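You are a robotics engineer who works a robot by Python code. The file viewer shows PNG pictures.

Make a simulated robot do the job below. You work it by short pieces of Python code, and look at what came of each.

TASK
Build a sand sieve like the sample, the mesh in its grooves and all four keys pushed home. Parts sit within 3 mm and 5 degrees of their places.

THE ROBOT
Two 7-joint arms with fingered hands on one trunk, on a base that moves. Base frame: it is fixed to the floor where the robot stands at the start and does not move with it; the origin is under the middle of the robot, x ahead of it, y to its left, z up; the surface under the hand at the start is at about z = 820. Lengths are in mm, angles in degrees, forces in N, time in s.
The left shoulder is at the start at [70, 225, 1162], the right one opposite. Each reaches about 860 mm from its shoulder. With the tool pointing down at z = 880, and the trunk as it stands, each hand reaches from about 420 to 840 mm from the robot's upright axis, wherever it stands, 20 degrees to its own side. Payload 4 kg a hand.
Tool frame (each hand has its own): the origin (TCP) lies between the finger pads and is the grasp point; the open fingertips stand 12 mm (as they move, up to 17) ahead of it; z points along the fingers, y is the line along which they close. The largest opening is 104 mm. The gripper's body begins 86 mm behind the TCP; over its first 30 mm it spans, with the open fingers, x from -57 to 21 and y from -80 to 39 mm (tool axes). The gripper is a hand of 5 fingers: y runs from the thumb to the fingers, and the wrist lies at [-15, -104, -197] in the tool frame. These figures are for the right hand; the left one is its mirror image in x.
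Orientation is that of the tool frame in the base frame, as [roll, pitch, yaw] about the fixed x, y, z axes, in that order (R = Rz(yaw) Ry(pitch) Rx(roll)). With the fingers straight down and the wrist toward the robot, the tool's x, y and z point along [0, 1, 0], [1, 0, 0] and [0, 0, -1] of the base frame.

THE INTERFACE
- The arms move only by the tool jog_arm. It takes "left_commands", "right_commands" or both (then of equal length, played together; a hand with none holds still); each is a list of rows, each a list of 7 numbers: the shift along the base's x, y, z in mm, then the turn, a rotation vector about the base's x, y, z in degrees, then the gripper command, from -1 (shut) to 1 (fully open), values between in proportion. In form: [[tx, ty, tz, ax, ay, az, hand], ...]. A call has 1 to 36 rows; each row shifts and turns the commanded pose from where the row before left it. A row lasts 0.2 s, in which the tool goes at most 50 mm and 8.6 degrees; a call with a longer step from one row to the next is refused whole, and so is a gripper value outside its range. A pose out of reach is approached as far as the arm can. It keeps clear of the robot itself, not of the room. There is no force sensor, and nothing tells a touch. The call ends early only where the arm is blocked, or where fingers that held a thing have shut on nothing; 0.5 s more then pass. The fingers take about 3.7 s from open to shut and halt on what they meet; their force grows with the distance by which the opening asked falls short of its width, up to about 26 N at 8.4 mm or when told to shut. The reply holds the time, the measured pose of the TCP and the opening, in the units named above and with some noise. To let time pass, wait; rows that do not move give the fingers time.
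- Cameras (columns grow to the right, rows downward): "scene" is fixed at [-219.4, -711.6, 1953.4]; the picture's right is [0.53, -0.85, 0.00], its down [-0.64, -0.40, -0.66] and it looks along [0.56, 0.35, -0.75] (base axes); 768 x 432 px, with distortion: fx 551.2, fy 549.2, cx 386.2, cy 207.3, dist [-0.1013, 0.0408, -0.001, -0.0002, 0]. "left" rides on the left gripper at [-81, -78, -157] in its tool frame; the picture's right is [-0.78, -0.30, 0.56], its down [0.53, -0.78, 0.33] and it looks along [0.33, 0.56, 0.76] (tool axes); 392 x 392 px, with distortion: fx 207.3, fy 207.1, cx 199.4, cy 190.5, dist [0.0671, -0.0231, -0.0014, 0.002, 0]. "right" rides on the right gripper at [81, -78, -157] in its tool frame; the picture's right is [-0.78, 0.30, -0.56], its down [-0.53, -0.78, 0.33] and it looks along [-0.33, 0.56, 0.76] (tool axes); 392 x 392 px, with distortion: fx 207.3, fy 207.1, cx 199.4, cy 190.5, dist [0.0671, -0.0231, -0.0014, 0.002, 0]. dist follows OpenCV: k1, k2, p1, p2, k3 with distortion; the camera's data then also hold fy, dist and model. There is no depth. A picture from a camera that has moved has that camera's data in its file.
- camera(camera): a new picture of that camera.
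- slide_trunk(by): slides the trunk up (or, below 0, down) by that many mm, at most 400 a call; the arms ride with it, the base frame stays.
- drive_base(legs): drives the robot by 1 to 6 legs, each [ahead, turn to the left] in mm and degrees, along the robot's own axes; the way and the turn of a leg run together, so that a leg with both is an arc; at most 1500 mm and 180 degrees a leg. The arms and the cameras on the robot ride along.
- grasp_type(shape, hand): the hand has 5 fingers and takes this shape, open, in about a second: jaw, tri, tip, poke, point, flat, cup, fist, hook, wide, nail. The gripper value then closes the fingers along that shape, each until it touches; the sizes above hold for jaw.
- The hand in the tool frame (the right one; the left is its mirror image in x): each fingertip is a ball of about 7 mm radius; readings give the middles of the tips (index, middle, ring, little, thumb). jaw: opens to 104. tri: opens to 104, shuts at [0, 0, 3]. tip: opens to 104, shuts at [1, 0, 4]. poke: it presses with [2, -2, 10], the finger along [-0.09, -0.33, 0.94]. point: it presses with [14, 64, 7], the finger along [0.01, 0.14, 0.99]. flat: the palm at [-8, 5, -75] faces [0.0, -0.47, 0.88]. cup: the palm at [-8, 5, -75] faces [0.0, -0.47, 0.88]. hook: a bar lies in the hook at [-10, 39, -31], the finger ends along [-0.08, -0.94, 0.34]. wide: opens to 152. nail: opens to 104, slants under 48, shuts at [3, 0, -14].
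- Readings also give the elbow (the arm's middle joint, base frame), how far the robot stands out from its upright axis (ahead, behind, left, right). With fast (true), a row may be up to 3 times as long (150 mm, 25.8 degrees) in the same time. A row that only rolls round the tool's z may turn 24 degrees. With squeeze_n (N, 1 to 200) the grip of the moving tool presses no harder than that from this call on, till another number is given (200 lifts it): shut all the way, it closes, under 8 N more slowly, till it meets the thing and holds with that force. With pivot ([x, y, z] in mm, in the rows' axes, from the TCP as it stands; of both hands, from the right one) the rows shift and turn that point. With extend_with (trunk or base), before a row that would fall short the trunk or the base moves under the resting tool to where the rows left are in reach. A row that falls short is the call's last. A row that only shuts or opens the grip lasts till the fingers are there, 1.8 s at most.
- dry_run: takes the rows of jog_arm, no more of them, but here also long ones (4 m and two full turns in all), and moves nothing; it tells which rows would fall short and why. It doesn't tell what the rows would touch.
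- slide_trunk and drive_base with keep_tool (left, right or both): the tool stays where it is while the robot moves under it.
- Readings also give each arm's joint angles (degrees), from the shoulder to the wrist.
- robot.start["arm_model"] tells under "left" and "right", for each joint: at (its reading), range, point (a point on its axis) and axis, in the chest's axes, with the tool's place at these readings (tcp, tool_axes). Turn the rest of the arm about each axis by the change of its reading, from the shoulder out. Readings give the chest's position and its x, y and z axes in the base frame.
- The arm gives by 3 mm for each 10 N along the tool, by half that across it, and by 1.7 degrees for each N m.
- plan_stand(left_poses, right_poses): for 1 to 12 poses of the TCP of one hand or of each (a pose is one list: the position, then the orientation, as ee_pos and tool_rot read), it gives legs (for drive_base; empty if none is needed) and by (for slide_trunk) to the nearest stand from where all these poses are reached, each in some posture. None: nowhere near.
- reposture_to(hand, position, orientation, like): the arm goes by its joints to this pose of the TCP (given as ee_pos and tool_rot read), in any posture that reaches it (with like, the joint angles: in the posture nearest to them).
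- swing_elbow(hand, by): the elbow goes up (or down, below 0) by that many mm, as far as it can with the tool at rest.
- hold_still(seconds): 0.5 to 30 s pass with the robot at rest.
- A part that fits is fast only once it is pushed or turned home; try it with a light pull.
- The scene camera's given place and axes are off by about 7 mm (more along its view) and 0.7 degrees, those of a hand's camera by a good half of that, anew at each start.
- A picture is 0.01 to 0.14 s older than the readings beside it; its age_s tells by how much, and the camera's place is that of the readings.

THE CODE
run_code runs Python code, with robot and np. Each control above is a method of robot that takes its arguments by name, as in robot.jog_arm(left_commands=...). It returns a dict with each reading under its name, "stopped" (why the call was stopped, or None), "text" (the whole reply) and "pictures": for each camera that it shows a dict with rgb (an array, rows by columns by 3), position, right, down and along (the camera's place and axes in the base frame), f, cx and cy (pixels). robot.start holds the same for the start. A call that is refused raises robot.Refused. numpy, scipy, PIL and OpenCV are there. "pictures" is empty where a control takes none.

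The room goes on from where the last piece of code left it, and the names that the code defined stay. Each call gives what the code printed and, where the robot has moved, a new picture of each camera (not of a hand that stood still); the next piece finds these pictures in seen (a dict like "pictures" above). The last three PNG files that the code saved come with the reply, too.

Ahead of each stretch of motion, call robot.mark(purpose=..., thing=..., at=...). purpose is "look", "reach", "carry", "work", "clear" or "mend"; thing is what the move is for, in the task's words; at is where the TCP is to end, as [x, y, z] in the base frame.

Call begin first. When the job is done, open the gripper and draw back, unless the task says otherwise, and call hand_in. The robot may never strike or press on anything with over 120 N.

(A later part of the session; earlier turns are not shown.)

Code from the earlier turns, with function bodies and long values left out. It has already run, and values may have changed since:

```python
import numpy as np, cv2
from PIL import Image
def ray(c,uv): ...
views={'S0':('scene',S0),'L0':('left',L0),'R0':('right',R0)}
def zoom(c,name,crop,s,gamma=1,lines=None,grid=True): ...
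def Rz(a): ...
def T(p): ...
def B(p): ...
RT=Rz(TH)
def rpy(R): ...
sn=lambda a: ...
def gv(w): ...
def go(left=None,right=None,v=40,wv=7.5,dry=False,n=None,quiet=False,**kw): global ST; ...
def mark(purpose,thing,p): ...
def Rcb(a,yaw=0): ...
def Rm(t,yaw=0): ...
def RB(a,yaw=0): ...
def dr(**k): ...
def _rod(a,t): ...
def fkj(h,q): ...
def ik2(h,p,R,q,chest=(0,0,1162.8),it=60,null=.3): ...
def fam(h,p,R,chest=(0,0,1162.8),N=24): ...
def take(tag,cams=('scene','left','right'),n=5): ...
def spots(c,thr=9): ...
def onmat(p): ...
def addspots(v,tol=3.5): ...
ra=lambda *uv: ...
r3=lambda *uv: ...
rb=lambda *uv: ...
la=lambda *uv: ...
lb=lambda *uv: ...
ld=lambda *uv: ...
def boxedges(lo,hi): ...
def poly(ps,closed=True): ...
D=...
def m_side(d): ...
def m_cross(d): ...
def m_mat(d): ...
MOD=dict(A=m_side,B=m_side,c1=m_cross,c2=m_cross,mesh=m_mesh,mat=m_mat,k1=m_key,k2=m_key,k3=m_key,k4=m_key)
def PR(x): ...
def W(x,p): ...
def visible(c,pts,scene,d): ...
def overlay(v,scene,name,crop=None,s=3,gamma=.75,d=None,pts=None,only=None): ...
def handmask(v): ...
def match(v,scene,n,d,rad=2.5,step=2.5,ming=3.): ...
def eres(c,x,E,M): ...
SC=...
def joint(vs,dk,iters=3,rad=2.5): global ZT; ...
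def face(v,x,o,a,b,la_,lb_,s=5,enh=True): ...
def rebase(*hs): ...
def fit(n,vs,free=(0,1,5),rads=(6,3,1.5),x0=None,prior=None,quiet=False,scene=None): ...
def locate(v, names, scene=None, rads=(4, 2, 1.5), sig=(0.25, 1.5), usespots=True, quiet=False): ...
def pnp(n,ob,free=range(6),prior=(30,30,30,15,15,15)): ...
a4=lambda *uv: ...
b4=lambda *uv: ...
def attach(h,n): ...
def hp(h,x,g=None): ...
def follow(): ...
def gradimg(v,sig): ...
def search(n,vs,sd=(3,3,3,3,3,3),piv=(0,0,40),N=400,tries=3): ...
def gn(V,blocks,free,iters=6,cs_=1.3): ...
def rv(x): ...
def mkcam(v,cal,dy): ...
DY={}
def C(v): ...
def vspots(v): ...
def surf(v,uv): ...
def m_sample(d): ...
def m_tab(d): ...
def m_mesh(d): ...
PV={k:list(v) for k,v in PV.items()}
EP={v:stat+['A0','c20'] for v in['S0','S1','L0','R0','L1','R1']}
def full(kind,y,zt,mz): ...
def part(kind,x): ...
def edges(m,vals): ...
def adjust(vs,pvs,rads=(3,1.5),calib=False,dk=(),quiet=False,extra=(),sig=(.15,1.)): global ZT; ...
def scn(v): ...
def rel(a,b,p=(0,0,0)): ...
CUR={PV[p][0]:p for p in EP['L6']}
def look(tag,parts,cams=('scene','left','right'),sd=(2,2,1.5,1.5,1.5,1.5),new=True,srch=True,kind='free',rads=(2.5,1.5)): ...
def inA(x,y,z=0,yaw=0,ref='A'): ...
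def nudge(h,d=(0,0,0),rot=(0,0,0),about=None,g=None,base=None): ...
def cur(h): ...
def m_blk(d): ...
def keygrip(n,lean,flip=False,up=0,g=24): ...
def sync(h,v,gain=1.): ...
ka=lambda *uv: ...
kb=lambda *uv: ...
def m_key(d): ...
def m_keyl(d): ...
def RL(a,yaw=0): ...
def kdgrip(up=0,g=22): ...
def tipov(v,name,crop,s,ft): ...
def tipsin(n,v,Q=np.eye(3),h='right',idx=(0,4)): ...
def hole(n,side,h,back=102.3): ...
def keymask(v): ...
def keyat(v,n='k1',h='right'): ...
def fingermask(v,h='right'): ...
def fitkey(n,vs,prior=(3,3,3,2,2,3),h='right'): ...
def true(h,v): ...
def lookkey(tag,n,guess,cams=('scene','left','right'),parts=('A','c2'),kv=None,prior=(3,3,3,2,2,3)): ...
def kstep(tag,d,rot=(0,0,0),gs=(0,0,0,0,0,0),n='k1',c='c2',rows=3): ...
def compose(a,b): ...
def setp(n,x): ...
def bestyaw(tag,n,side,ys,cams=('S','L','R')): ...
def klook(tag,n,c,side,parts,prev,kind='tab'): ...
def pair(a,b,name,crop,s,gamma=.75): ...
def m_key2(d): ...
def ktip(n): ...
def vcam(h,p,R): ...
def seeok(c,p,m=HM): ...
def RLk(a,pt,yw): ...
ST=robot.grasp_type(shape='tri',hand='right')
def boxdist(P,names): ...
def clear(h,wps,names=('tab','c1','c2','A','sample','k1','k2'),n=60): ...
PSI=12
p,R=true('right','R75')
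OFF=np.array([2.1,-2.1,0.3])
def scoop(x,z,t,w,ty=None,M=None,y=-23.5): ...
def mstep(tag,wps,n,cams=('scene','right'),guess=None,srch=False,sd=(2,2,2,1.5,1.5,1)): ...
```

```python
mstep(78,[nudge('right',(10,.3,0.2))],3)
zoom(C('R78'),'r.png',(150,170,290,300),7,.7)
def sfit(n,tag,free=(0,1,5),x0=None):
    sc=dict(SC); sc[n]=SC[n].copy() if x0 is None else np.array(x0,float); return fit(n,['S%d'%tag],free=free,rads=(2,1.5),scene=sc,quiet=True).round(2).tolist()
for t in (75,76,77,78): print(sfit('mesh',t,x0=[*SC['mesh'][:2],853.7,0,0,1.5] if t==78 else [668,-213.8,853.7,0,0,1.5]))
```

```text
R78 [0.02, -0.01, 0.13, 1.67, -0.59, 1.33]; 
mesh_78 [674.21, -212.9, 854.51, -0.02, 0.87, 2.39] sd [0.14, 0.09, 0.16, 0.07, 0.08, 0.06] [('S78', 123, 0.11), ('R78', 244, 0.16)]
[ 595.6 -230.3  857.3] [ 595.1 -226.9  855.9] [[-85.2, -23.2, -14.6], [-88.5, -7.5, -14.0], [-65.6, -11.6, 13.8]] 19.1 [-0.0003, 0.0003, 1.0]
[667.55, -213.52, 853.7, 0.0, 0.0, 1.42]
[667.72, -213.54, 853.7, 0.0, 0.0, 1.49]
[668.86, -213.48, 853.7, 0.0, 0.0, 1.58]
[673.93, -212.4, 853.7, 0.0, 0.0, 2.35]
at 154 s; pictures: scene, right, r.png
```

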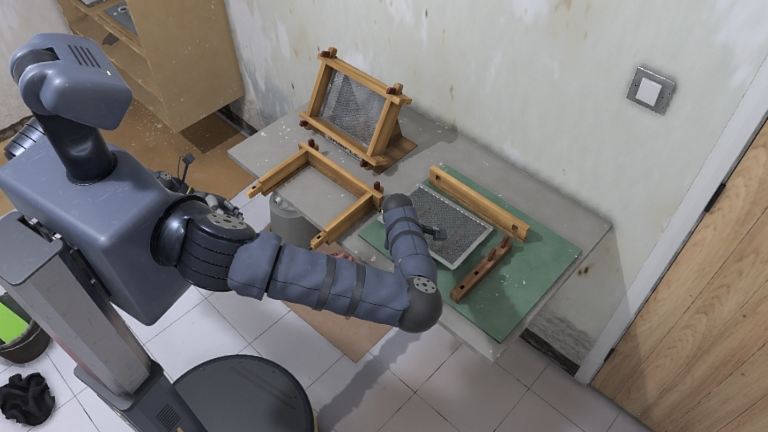

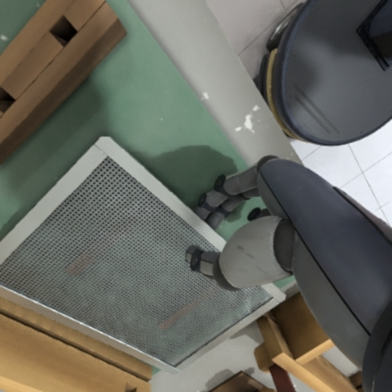

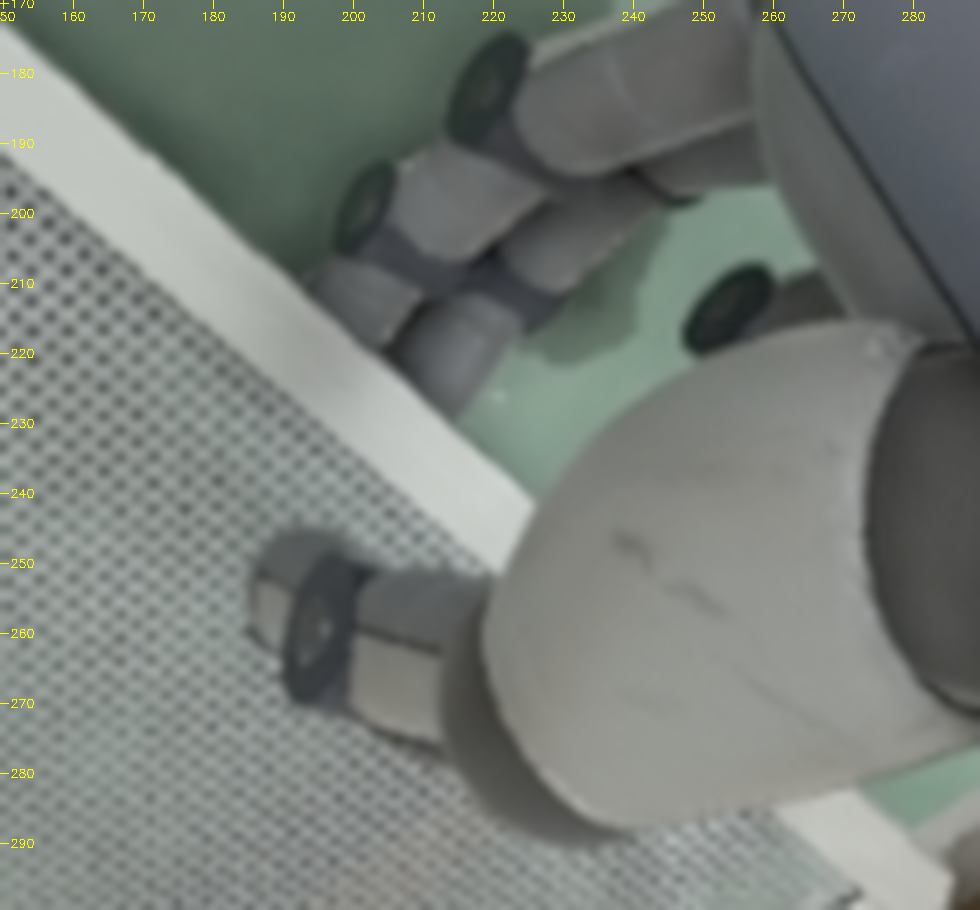

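```python
x0=np.array([0,0,849.7,0,0,0.]); ims=[face(v,x0,(560,-350,0),(1,0,0),(0,1,0),220,280,2.2,False) for v in ('R74','R76','R78')]
for im in ims:
    for u in range(560,780,20): cv2.line(im,(int((u-560)*2.2),0),(int((u-560)*2.2),616 if u%100==0 else 10),(255,255,0),1); cv2.putText(im,str(u),(int((u-560)*2.2)-10,22),0,.33,(255,0,0),1)
Image.fromarray(np.concatenate(ims,1)).save('m.png')
```

```text
at 154 s; pictures: m.png
```

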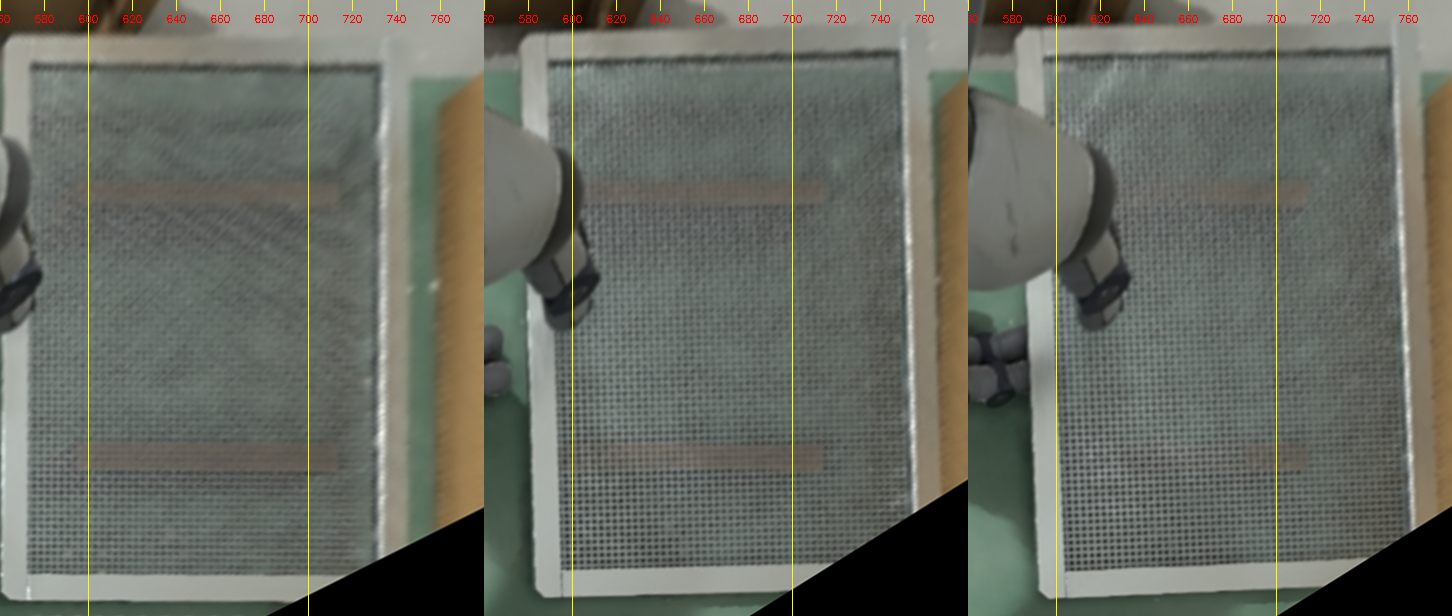

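```python
def about_tip(t,d,w=None,ty=17.):
    p,R=cur('right'); tip=p+T(R@[0,ty,2]); Rn=Rm(t,PSI); return (tip+d-T(Rn@[0,ty,2]),Rn,w)
mstep(79,[about_tip(28,[0,0,4.3]),about_tip(27,[13,.6,4.8])],6,guess=SC['mesh']+[4,.5,.5,0,.5,.5],srch=True,sd=(3,1,.5,.3,.5,1))
zoom(C('R79'),'r.png',(150,170,290,300),7,.7)
```

```text
search mesh [678.3, -212.9, 855.7, -0.2, -0.7, 2.6] 103.1
R79 [-0.32, -0.01, -0.02, 0.69, -1.26, 0.31]; 
mesh_79 [677.23, -213.02, 855.37, -0.24, -1.32, 2.55] sd [0.25, 0.09, 0.22, 0.1, 0.1, 0.07] [('S79', 92, 0.48), ('R79', 215, 0.35)]
[ 607.1 -229.   863. ] [ 605.  -227.   862.3] [[-73.7, -21.3, -8.1], [-76.4, -6.3, -8.7], [-59.1, -10.9, 23.6]] 18.3 [0.0001, 0.0002, 1.0]
at 156 s; pictures: scene, right, r.png
```

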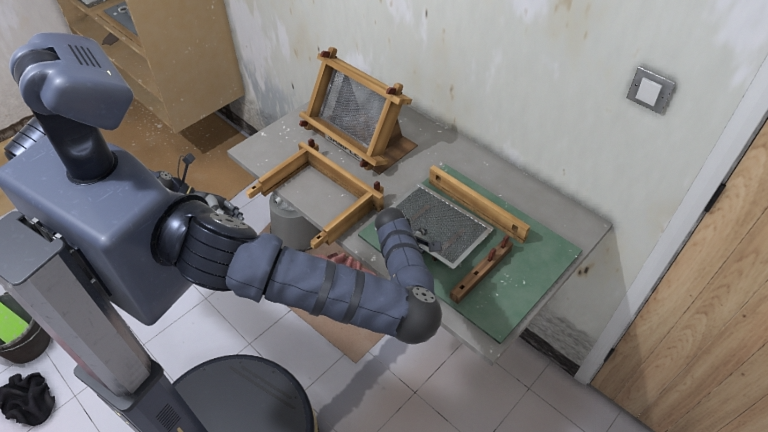

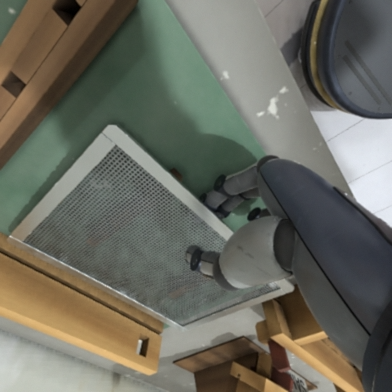

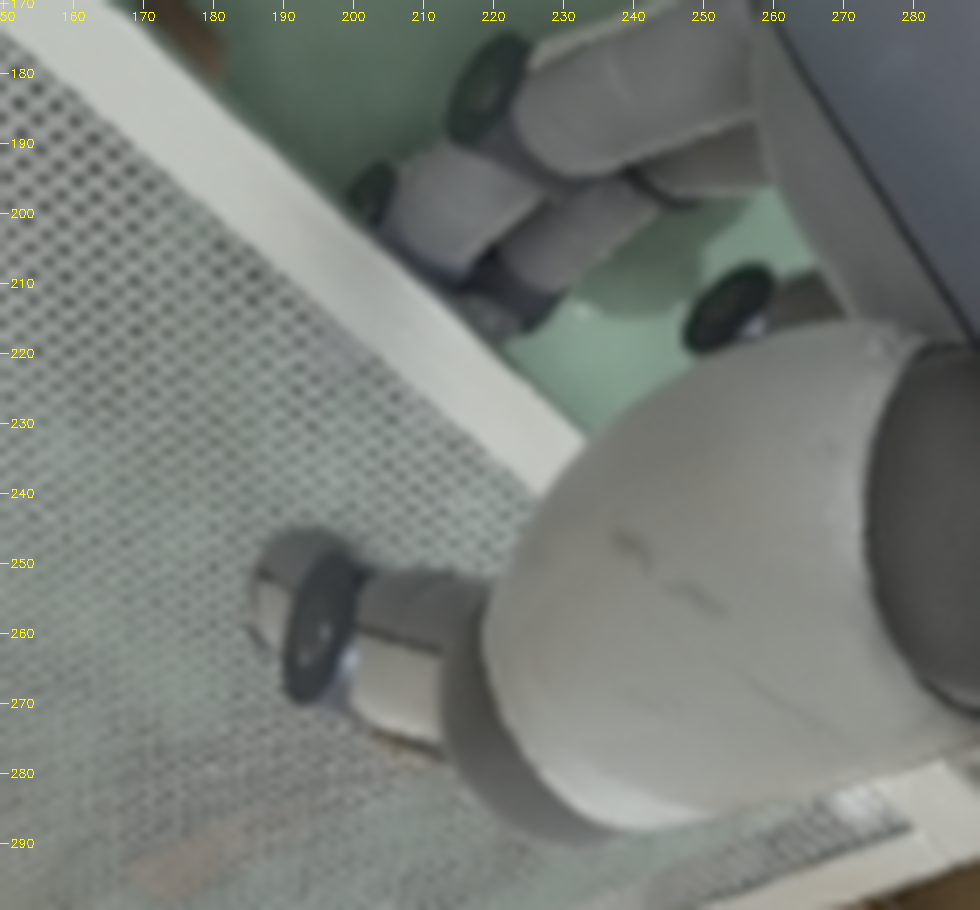

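```python
def score(n,vs,x):
    sc=dict(SC); sc[n]=np.array(x,float); tot=0
    for v in vs:
        M=match(v,sc,n,D,1.5)
        if M is not None: tot+=(M[:,6]*np.exp(-(eres(C(v),sc[n],MOD[n](D)[0],M)/M[:,6])**2/.3)).sum()
    return float(tot)
def multi(n,vs,starts,rads=(4,2.5,1.5),prior=(8,8,8,4,4,4),k=3):
    res=[]
    for x0 in starts:
        sc=dict(SC); sc[n]=np.array(x0,float); x=fit(n,vs,free=range(6),rads=rads,scene=sc,quiet=True,prior=prior); res.append((score(n,vs,x),x))
    res.sort(key=lambda r:-r[0])
    for s,x in res[:k]: print(round(s,1),x.round(2).tolist())
    setp(n,res[0][1]); return res[0][1]
multi('mesh',['S79','R79'],[[u,-212.5,855.2,0,p,2.7] for u in (674,677,680) for p in (1.5,3)])
look(79,['mesh'],cams=('scene','right'),new=False,srch=False); print(tipsin('mesh','R79',idx=(0,1,4)))
overlay('R79',SC,'r.png',s=2.5)
```

```text
304.2 [674.13, -213.18, 855.64, 0.13, 2.96, 2.42]
304.2 [674.13, -213.18, 855.64, 0.13, 2.96, 2.42]
304.2 [674.13, -213.18, 855.64, 0.13, 2.96, 2.42]
R79 [-0.34, 0.0, 0.01, 0.88, -1.24, 0.33]; 
mesh_79 [674.3, -213.12, 855.66, 0.1, 2.98, 2.45] sd [0.18, 0.08, 0.16, 0.07, 0.07, 0.06] [('S79', 132, 0.23), ('R79', 276, 0.19)]
[[-69.7 -21.5 -13.6]
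 [-72.4  -6.5 -14.4]
 [-57.5 -10.9  19. ]]
at 156 s; pictures: r.png
```

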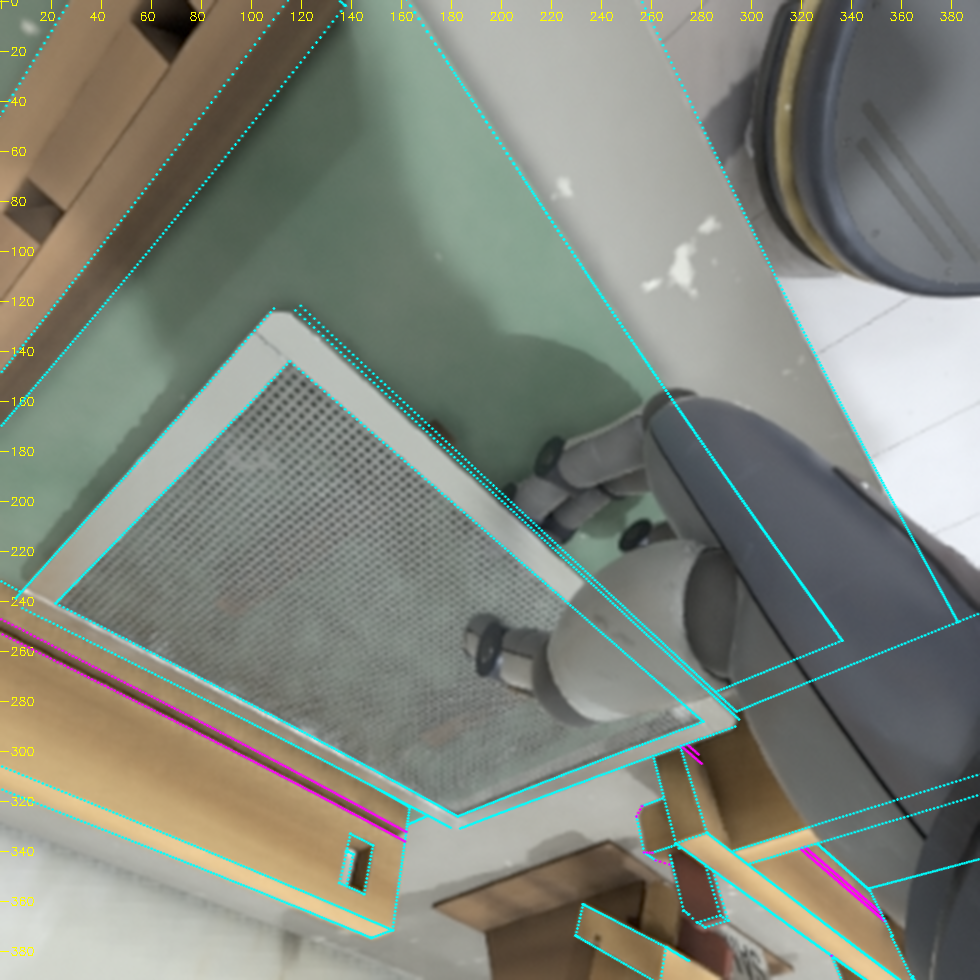

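```python
p,R=cur('right'); tip=p+T(R@[0,17,2])
def at_tip(t,d,w): Rn=Rm(t,PSI); return (tip+d-T(Rn@[0,w/2+7,2]),Rn,w)
go(right=[at_tip(16,[0,0,7],15),at_tip(5,[0,0,14.5],10)],n=6,quiet=True)
go(right=[(None,None,0)],n=1,squeeze_n=20); print(ST['right_fingertips'])
take(80,('scene','right')); DY['R80']=DY['R79'].copy(); SC['mesh']=np.array([673,-213,860.5,0,10,2.4])
look(80,['mesh'],cams=('scene','right'),new=False,srch=False)
multi('mesh',['S80','R80'],[[u,-213,853.7+40*sn(p),r,p,2.4] for u in (671,675) for p in (7,9,11) for r in (-1.5,1.5)])
look(80,['mesh'],cams=('scene','right'),new=False,srch=False); print(tipsin('mesh','R80',idx=(0,1,4)))
overlay('R80',SC,'r.png',s=2.5)
```

```text
left T [350.6 238.9 778.9] err [0.6 0.9 0.9] rot [0.1 0.2 0.2] w 25.1 q [14, 54, -61, 87, -46, 25, -160]
right T [ 600.6 -229.1  871.9] err [ 2.3 -0.7 -1. ] rot [ 0.3 -0.  -0. ] w 0.0 q [28, 66, -69, 107, -1, -40, -97]
t 158.7 chest [0.5, -1.7, 1272.7] stopped None
[[6.8, 5.9, 3.9], [-8.5, 5.5, 2.6], [-25.3, -6.8, -59.5], [-36.0, -6.4, -65.3], [-0.1, -7.2, 3.8]]
R80 [0.01, -0.04, 0.02, 2.46, -0.86, 1.74]; 
mesh_80 [668.33, -213.0, 861.79, 0.11, 11.06, 2.91] sd [0.32, 0.1, 0.22, 0.08, 0.09, 0.1] [('S80', 112, 0.48), ('R80', 133, 0.29)]
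151.4 [665.73, -213.18, 864.02, 0.74, 11.22, 3.03]
144.1 [668.54, -212.78, 861.02, 0.54, 10.1, 2.69]
142.1 [675.42, -211.54, 855.06, 0.69, 7.89, 2.53]
R80 [0.0, -0.02, 0.03, 2.52, -0.86, 1.75]; 
mesh_80 [665.12, -213.17, 863.92, 0.67, 11.62, 3.07] sd [0.32, 0.09, 0.28, 0.08, 0.12, 0.1] [('S80', 107, 0.17), ('R80', 117, 0.18)]
[[-58.  -21.2  -9. ]
 [-61.7  -6.3  -9.4]
 [-60.7 -14.1   3.7]]
at 159 s; pictures: scene, right, r.png
```

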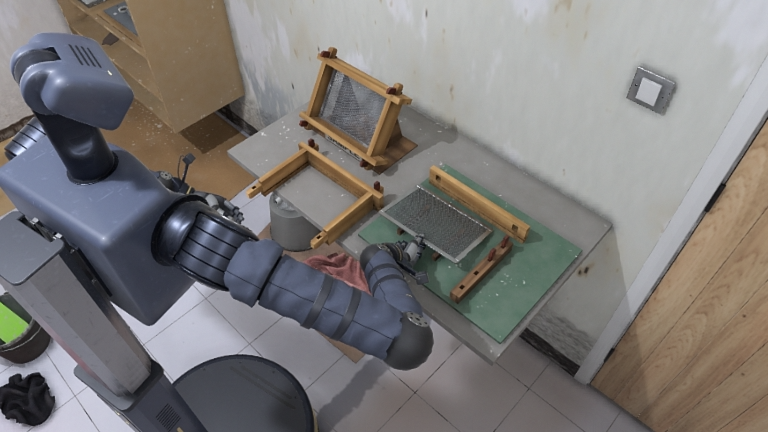

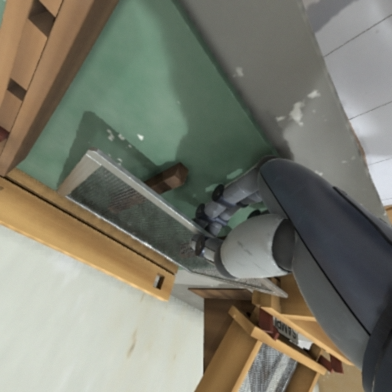

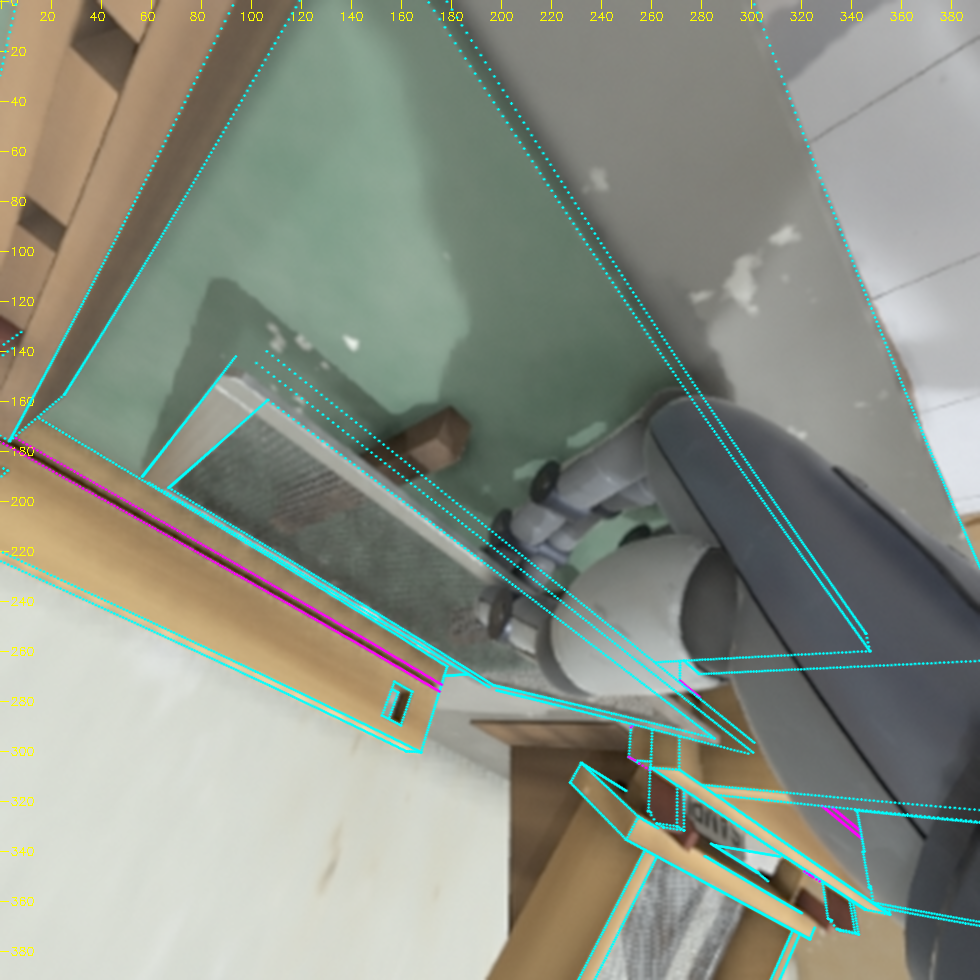

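```python
zoom(C('R80'),'r.png',(45,135,205,275),6.5,.8); zoom(C('R80'),'r2.png',(160,215,300,315),7.5,.8); zoom(C('S80'),'s.png',(370,175,505,275),8,.8)
```

```text
at 159 s; pictures: r.png, r2.png, s.png
```

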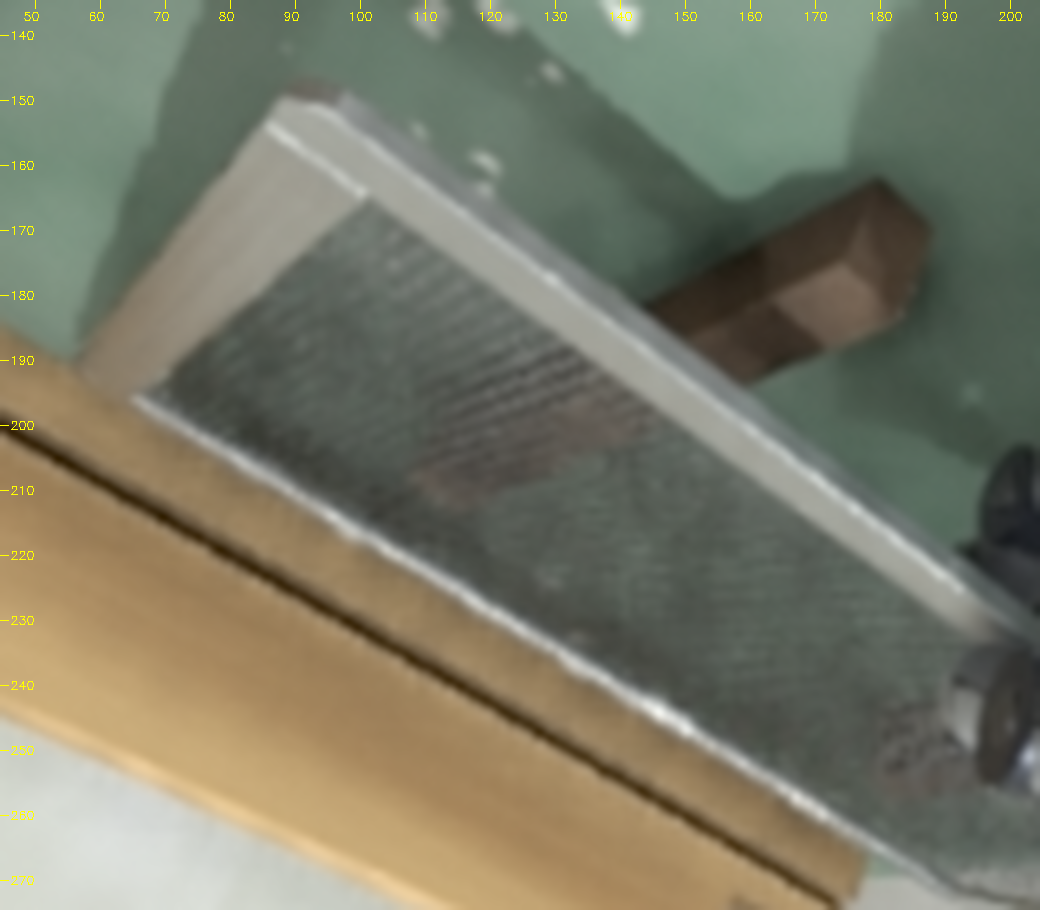

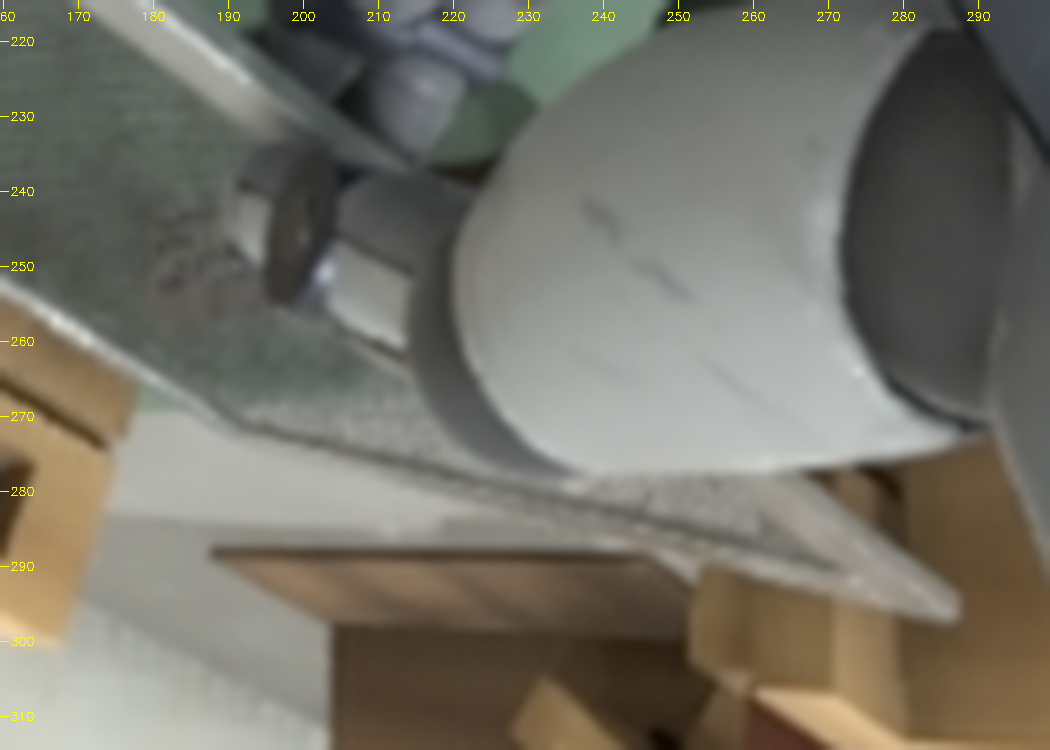

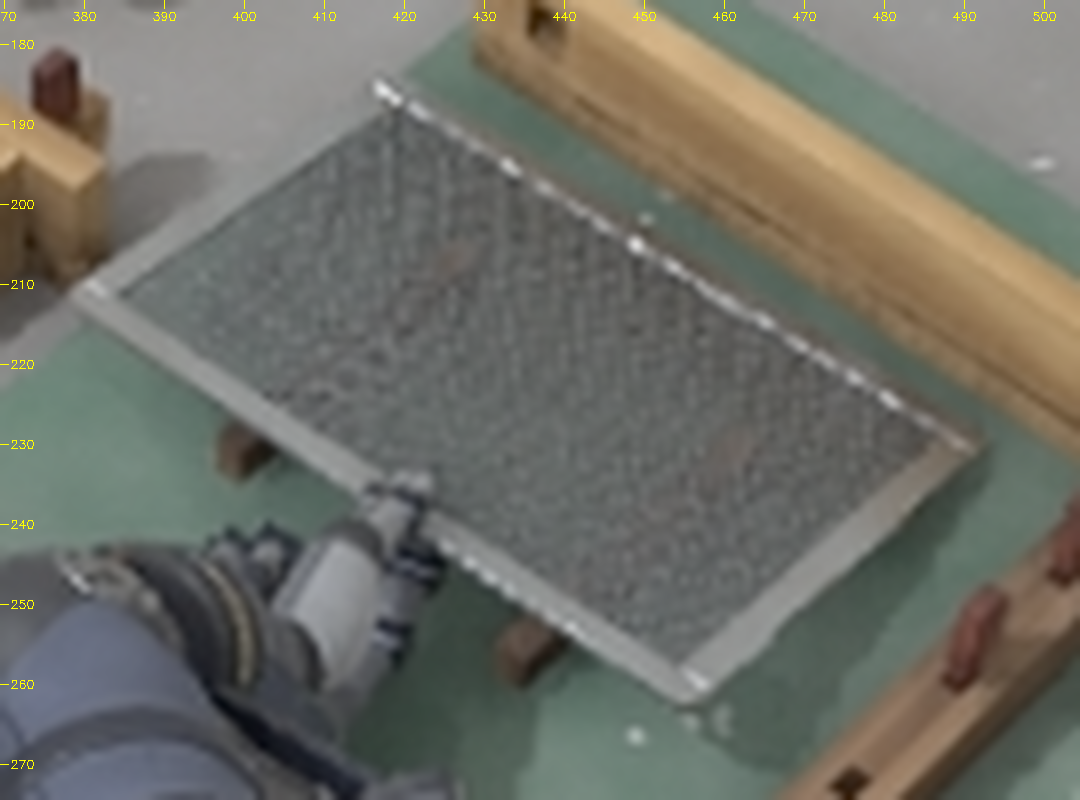

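```python
ia,ib=D['ma']/2-D['mf'],D['mb']/2-D['mg']
pnp('mesh',[('R80',(-ia,-ib,0),(101.5,165.3)),('R80',(ia,-ib,0),(66,195.7)),('R80',(ia,ib,0),(191,272)),('R80',(-ia,ib,0),(273,291)),('S80',(-ia,-ib,0),(454.5,257.3)),('S80',(ia,-ib,0),(486.5,229.3)),('S80',(ia,ib,0),(419,188)),('S80',(-ia,ib,0),(384,211.7))])
print(score('mesh',['S80','R80'],SC['mesh'])); setp('mesh',SC['mesh'])
look(80,['mesh'],cams=('scene','right'),new=False,srch=False,rads=(1.5,1.2)); print(tipsin('mesh','R80',idx=(0,1,4)),score('mesh',['S80','R80'],SC['mesh']))
overlay('R80',SC,'r.png',crop=(40,130,300,310),s=4.5)
```

```text
pnp mesh [679.71, -212.0, 859.89, 0.57, 11.86, 2.86] [0.0, -0.0, -0.2, -0.1, 0.8, -0.5, -0.2, 0.2, -0.1, 0.6, 0.8, -0.4, 0.2, -0.7, -0.4, -0.1]
135.68077970341474
R80 [-0.0, -0.02, 0.03, 2.49, -0.85, 1.76]; 
mesh_80 [678.65, -212.39, 860.54, 0.83, 11.95, 3.1] sd [0.32, 0.1, 0.29, 0.08, 0.12, 0.11] [('S80', 108, 0.12), ('R80', 109, 0.18)]
[[-72.  -21.2  -8.8]
 [-75.7  -6.3  -9.2]
 [-74.8 -14.1   3.9]] 164.31696620278777
at 159 s; pictures: r.png
```

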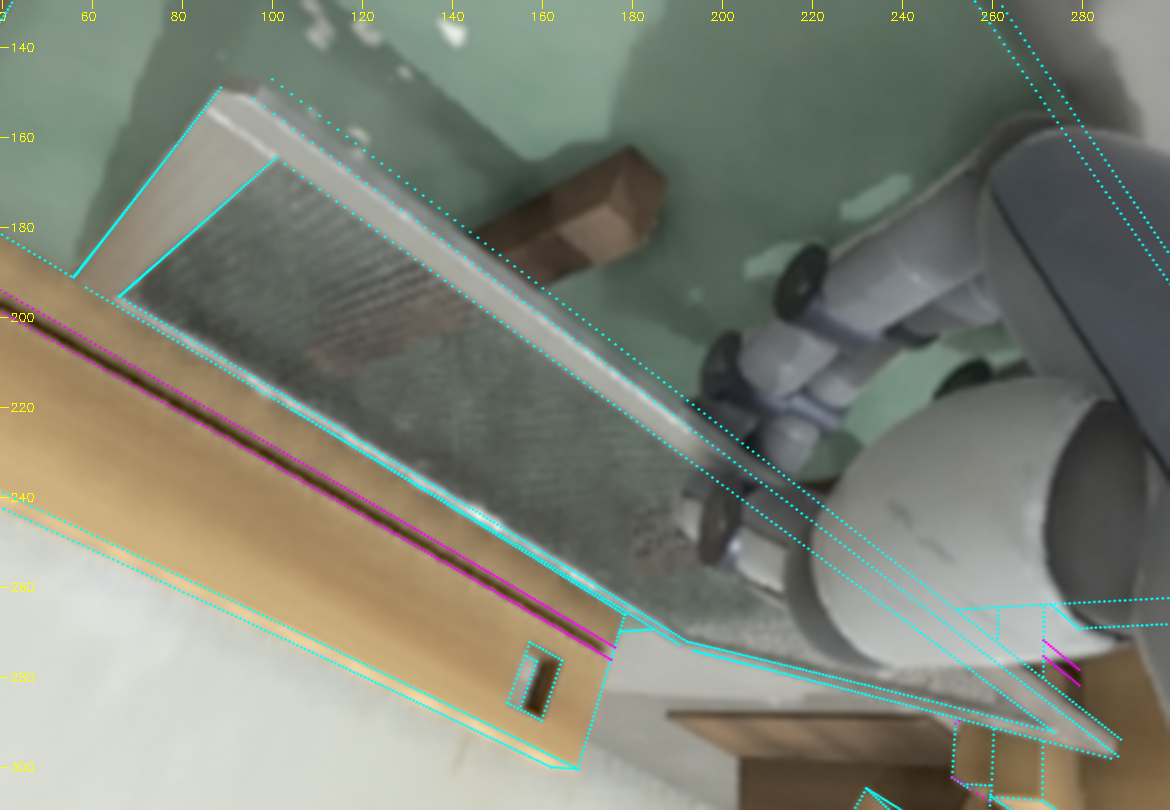

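```python
D['mt']=3.
sync('right','R80'); attach('right','mesh')
MH=inA(-93,0,18.2,0)
mark('carry','mesh',hp('right',MH)[0])
mstep(81,[hp('right',[668,-212,900,0,0,2.5],0)],5)
multi('mesh',['S81','R81'],[np.r_[SC['mesh'][:2],900-74*sn(p),r,p,2.5] for p in (-2,0,2,4,7) for r in (-1,1)])
print(tipsin('mesh','R81',idx=(0,1,4)),ST['right_fingertips'])
overlay('R81',SC,'r.png',crop=(40,130,300,310),s=4.5)
```

```text
R81 [0.09, 0.13, 0.12, 2.35, -1.2, 2.24]; 
mesh_81 [669.84, -211.25, 899.77, -0.12, -0.27, 2.23] sd [0.31, 0.13, 0.27, 0.08, 0.15, 0.14] [('S81', 131, 0.44), ('R81', 102, 0.45)]
[ 590.9 -229.2  897.5] [ 591.1 -230.4  896.3] [[-74.0, -21.0, -7.1], [-77.8, -6.1, -7.4], [-76.7, -14.0, 5.7]] 0.0 [0.0002, -0.0001, 1.0]
199.4 [667.1, -211.08, 896.31, -0.45, 3.96, 2.47]
199.4 [667.09, -211.09, 896.33, -0.44, 3.96, 2.47]
199.4 [667.08, -211.08, 896.33, -0.45, 3.96, 2.47]
[[-70.9 -20.9  -9. ]
 [-74.6  -6.   -9.5]
 [-74.5 -14.    3.6]] [[6.8, 5.9, 3.9], [-8.5, 5.5, 2.6], [-24.9, -5.2, -64.8], [-37.0, -5.6, -69.7], [-0.1, -7.2, 3.8]]
at 160 s; pictures: scene, right, r.png
```

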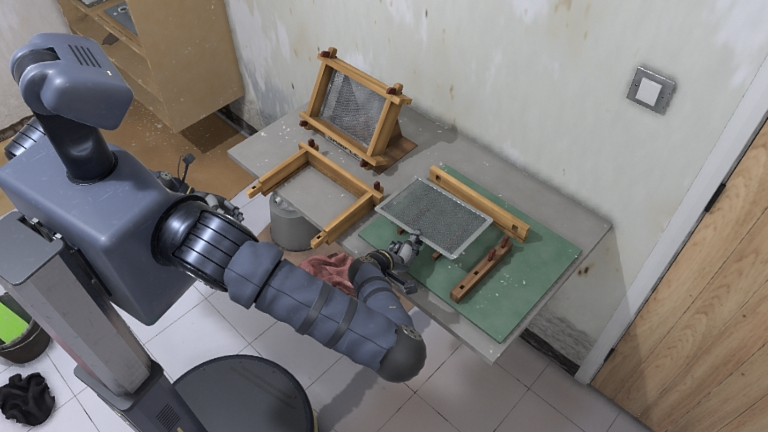

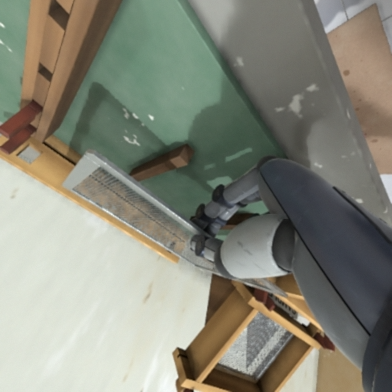

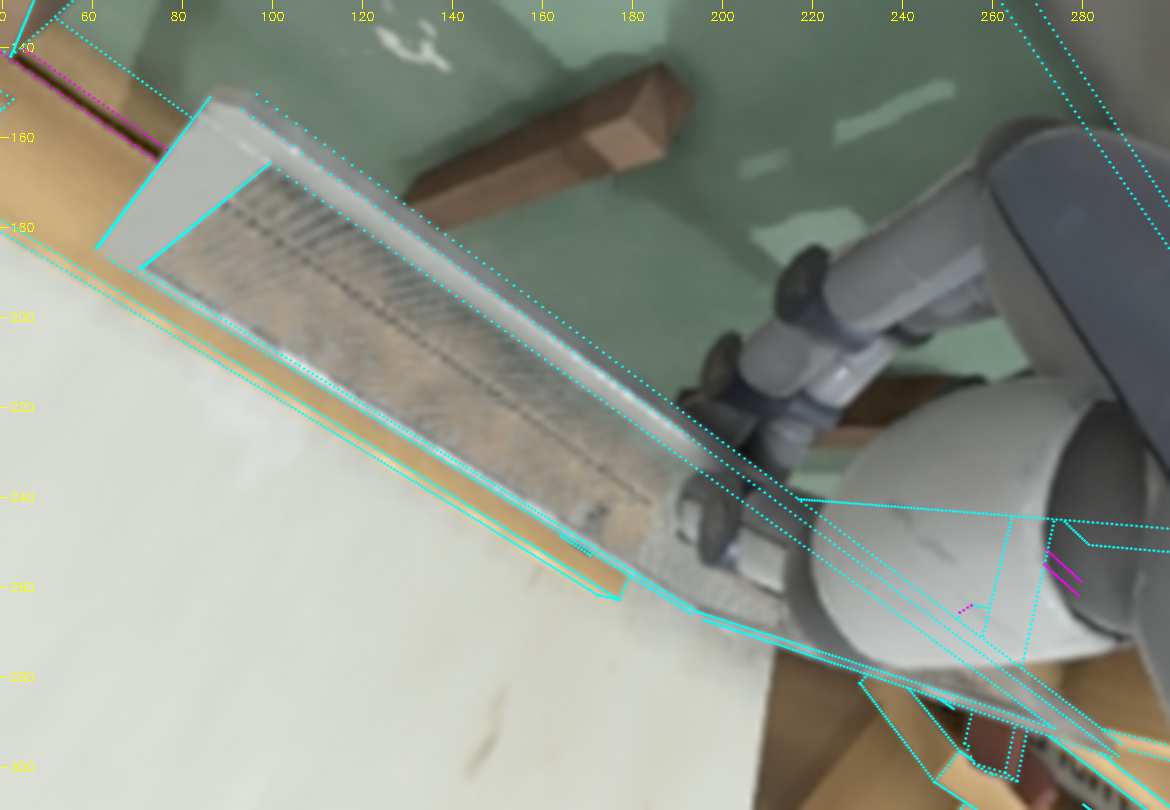

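```python
attach('right','mesh')
def mA(x,y=0,z=18.2,yaw=0,roll=0,pitch=0):
    m=np.array(inA(x,y,z,yaw)); m[3]=roll; m[4]=pitch; return m
wp=[hp('right',m,0) for m in ([600,-195,938,0,0,2],[420,-30,948,0,0,1.2],mA(-330,-8,108),mA(-330,0,45))]
print([w[0] for w in wp]); clear('right',wp); dr(right=wp+[hp('right',mA(-330),0),hp('right',mA(-93),0)],n=30)
```

```text
[array([ 524.1, -213.6,  932.6]), array([343.8, -47.5, 942.6]), array([218.3,  62.3, 926.7]), array([218.1,  70.3, 863.7])]
right {'tab': (27, 0, 6), 'c1': (207, 59, 2), 'c2': (41, 24, 3), 'A': (128, 0, 3), 'sample': (244, 0, 3), 'k1': (161, 0, 3), 'k2': (365, 30, 2)}
    every row is in reach
at 160 s; pictures: scene
```

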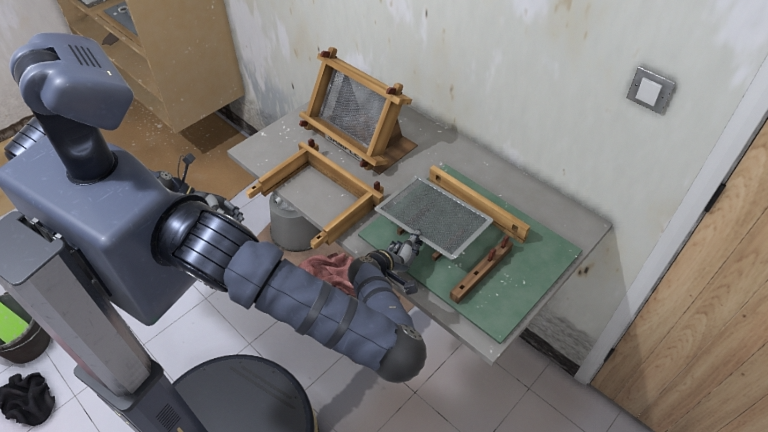

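```python
go(right=wp,v=28)
take(82); follow(); DY['L82']=DY['L74'].copy(); DY['R82']=np.zeros(6); mx=SC['mesh'].copy()
zoom(C('R82'),'r.png',(0,100,300,392),3.5,.8); zoom(C('L82'),'l.png',(220,120,392,392),3.5,.8); print(ST['right_fingertips'])
```

```text
left T [350.6 239.1 778.7] err [0.6 1.1 0.7] rot [0.  0.1 0.3] w 25.1 q [14, 54, -61, 87, -46, 25, -160]
right T [215.8  73.4 863.5] err [-2.3  3.  -0.2] rot [-0.2 -0.2 -0. ] w 0.0 q [-11, 9, -88, 99, -74, -92, -92]
t 164.6 chest [-1.0, 0.7, 1273.3] stopped None
[[10.4, 6.1, 3.6], [-6.9, 5.4, 4.7], [-25.1, -3.9, -66.3], [-37.0, -5.6, -69.7], [1.2, -6.6, 2.7]]
at 165 s; pictures: scene, right, r.png, l.png
```

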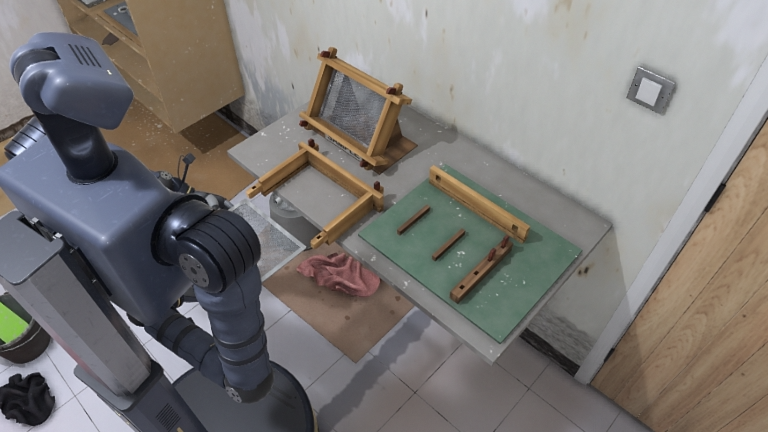

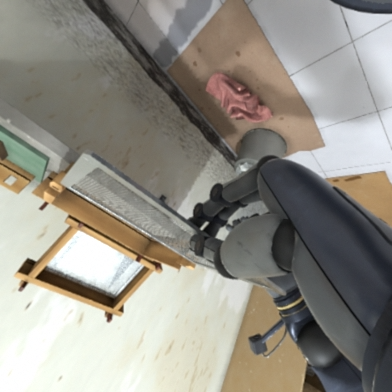

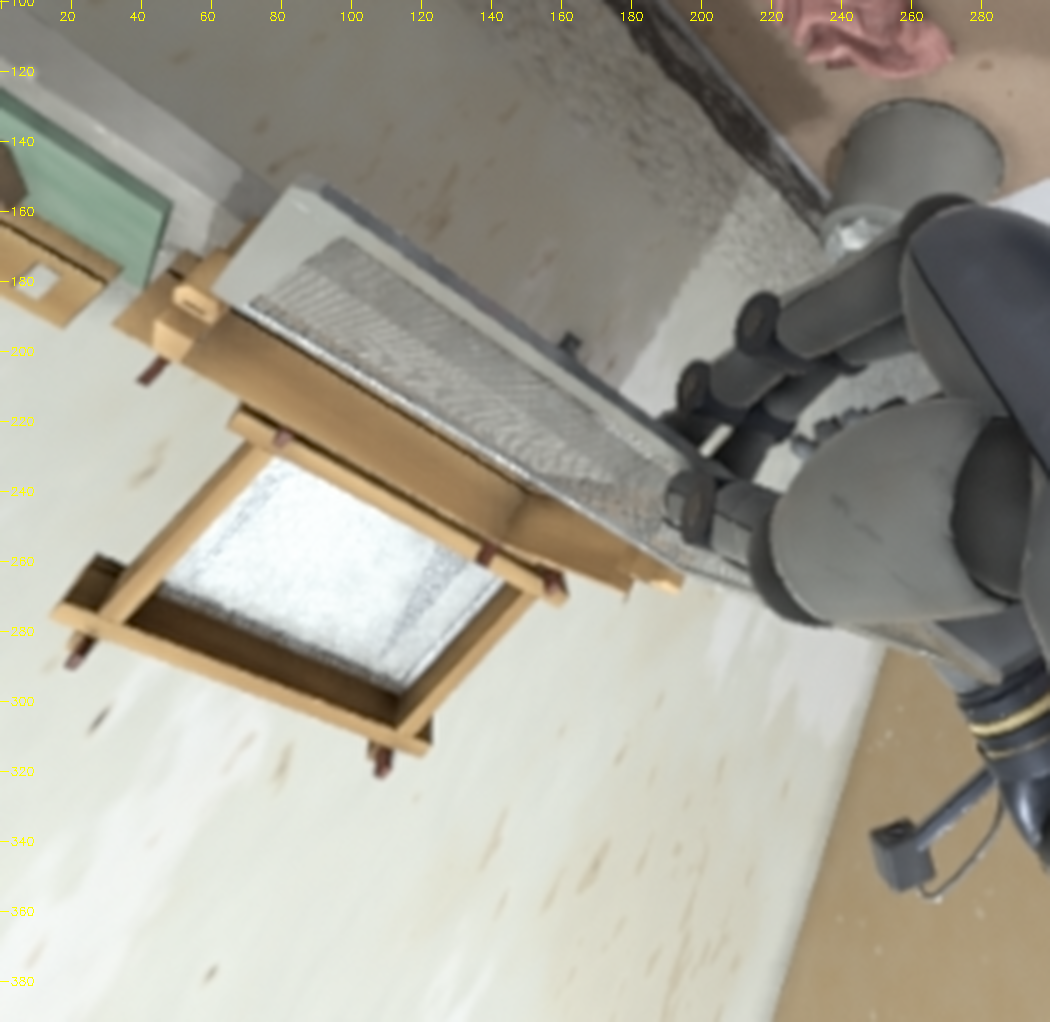

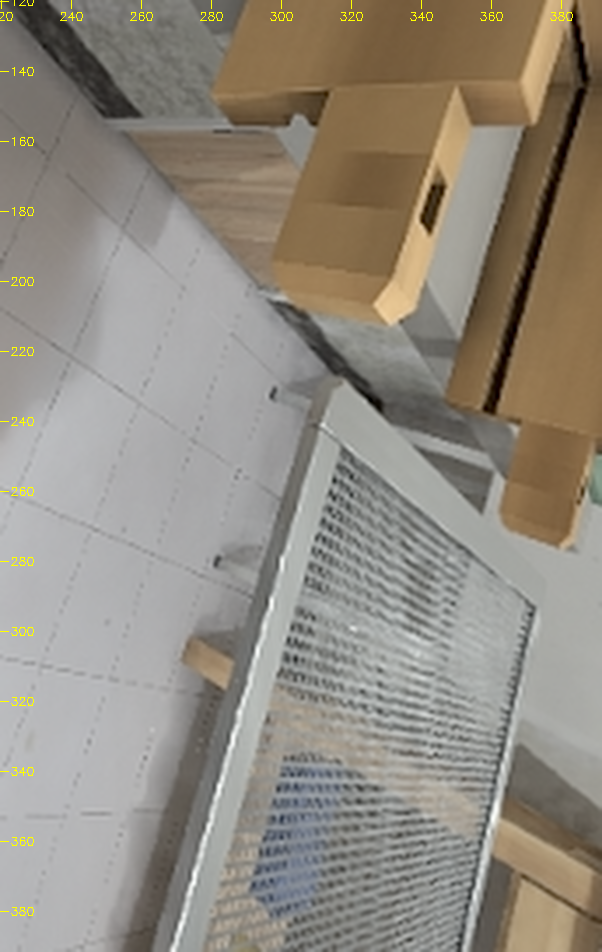

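```python
SC['mesh']=mx.copy(); PV['mesh_82']=['mesh','free',mx.copy()]; CUR['mesh']='mesh_82'
for v in ('L82','R82','S82'): EP[v]=[p for n,p in CUR.items() if n!='mesh']
adjust(['L82','R82'],[],(3,2,1.5))
pnp('mesh',[('R82',(-ia,-ib,0),(98,167.3)),('R82',(ia,-ib,0),(71,185.7)),('R82',(ia,ib,0),(195,262)),('L82',(ia,ib,0),(317,247.5)),('L82',(ia,-ib,0),(372,293))]); setp('mesh',SC['mesh'])
look(82,['mesh'],new=False,srch=False,rads=(2,1.5,1.2))
def corners():
    a,b=D['ma']/2,D['mb']/2; L=rel('c1','mesh',(a,b,-D['mt']/2))[0]; R=rel('c2','mesh',(a,-b,-D['mt']/2))[0]
    print('left corner: gap %.1f depth %.1f z %.2f | right corner: gap %.1f depth %.1f z %.2f'%(L[0]-85,8.1-L[1],L[2],-85-R[0],8.1-R[1],R[2]),'near z %.2f'%rel('A','mesh',(-a,0,-D['mt']/2))[0][2],rel('A','mesh'))
corners(); print(tipsin('mesh','R82',idx=(0,1,4)))
overlay('R82',SC,'r.png',crop=(30,130,300,310),s=4.5); overlay('L82',SC,'l.png',crop=(250,130,392,340),s=5)
```

```text
L82 [0.08, -0.08, -0.06, 0.85, -4.64, 2.09]; R82 [-0.06, 0.02, -0.06, 1.13, -0.95, 2.07]; 
pnp mesh [296.03, 87.0, 869.26, -0.89, 1.24, 0.44] [-0.2, -0.2, 0.4, 0.8, -0.8, 0.1, -0.1, -0.1, -0.5, 0.4]
L82 [0.08, -0.07, -0.07, 0.87, -4.71, 2.09]; R82 [-0.07, -0.0, -0.11, 1.42, -0.44, 1.95]; 
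mesh_82 [296.98, 86.4, 868.93, -1.32, 0.7, 0.41] sd [0.16, 0.22, 0.15, 0.07, 0.08, 0.09] [('S82', 103, 0.25), ('L82', 116, 0.28), ('R82', 107, 0.21)]
left corner: gap 56.0 depth 2.0 z 39.34 | right corner: gap 60.4 depth 6.3 z 45.07 near z 44.43 (array([-327.3,   -1.6,   44.8]), array([-1.3,  0.7, -0.8]))
[[-73.5 -23.1  -8.5]
 [-75.3  -5.8  -8.2]
 [-78.5 -14.2   3.4]]
at 165 s; pictures: r.png, l.png
```

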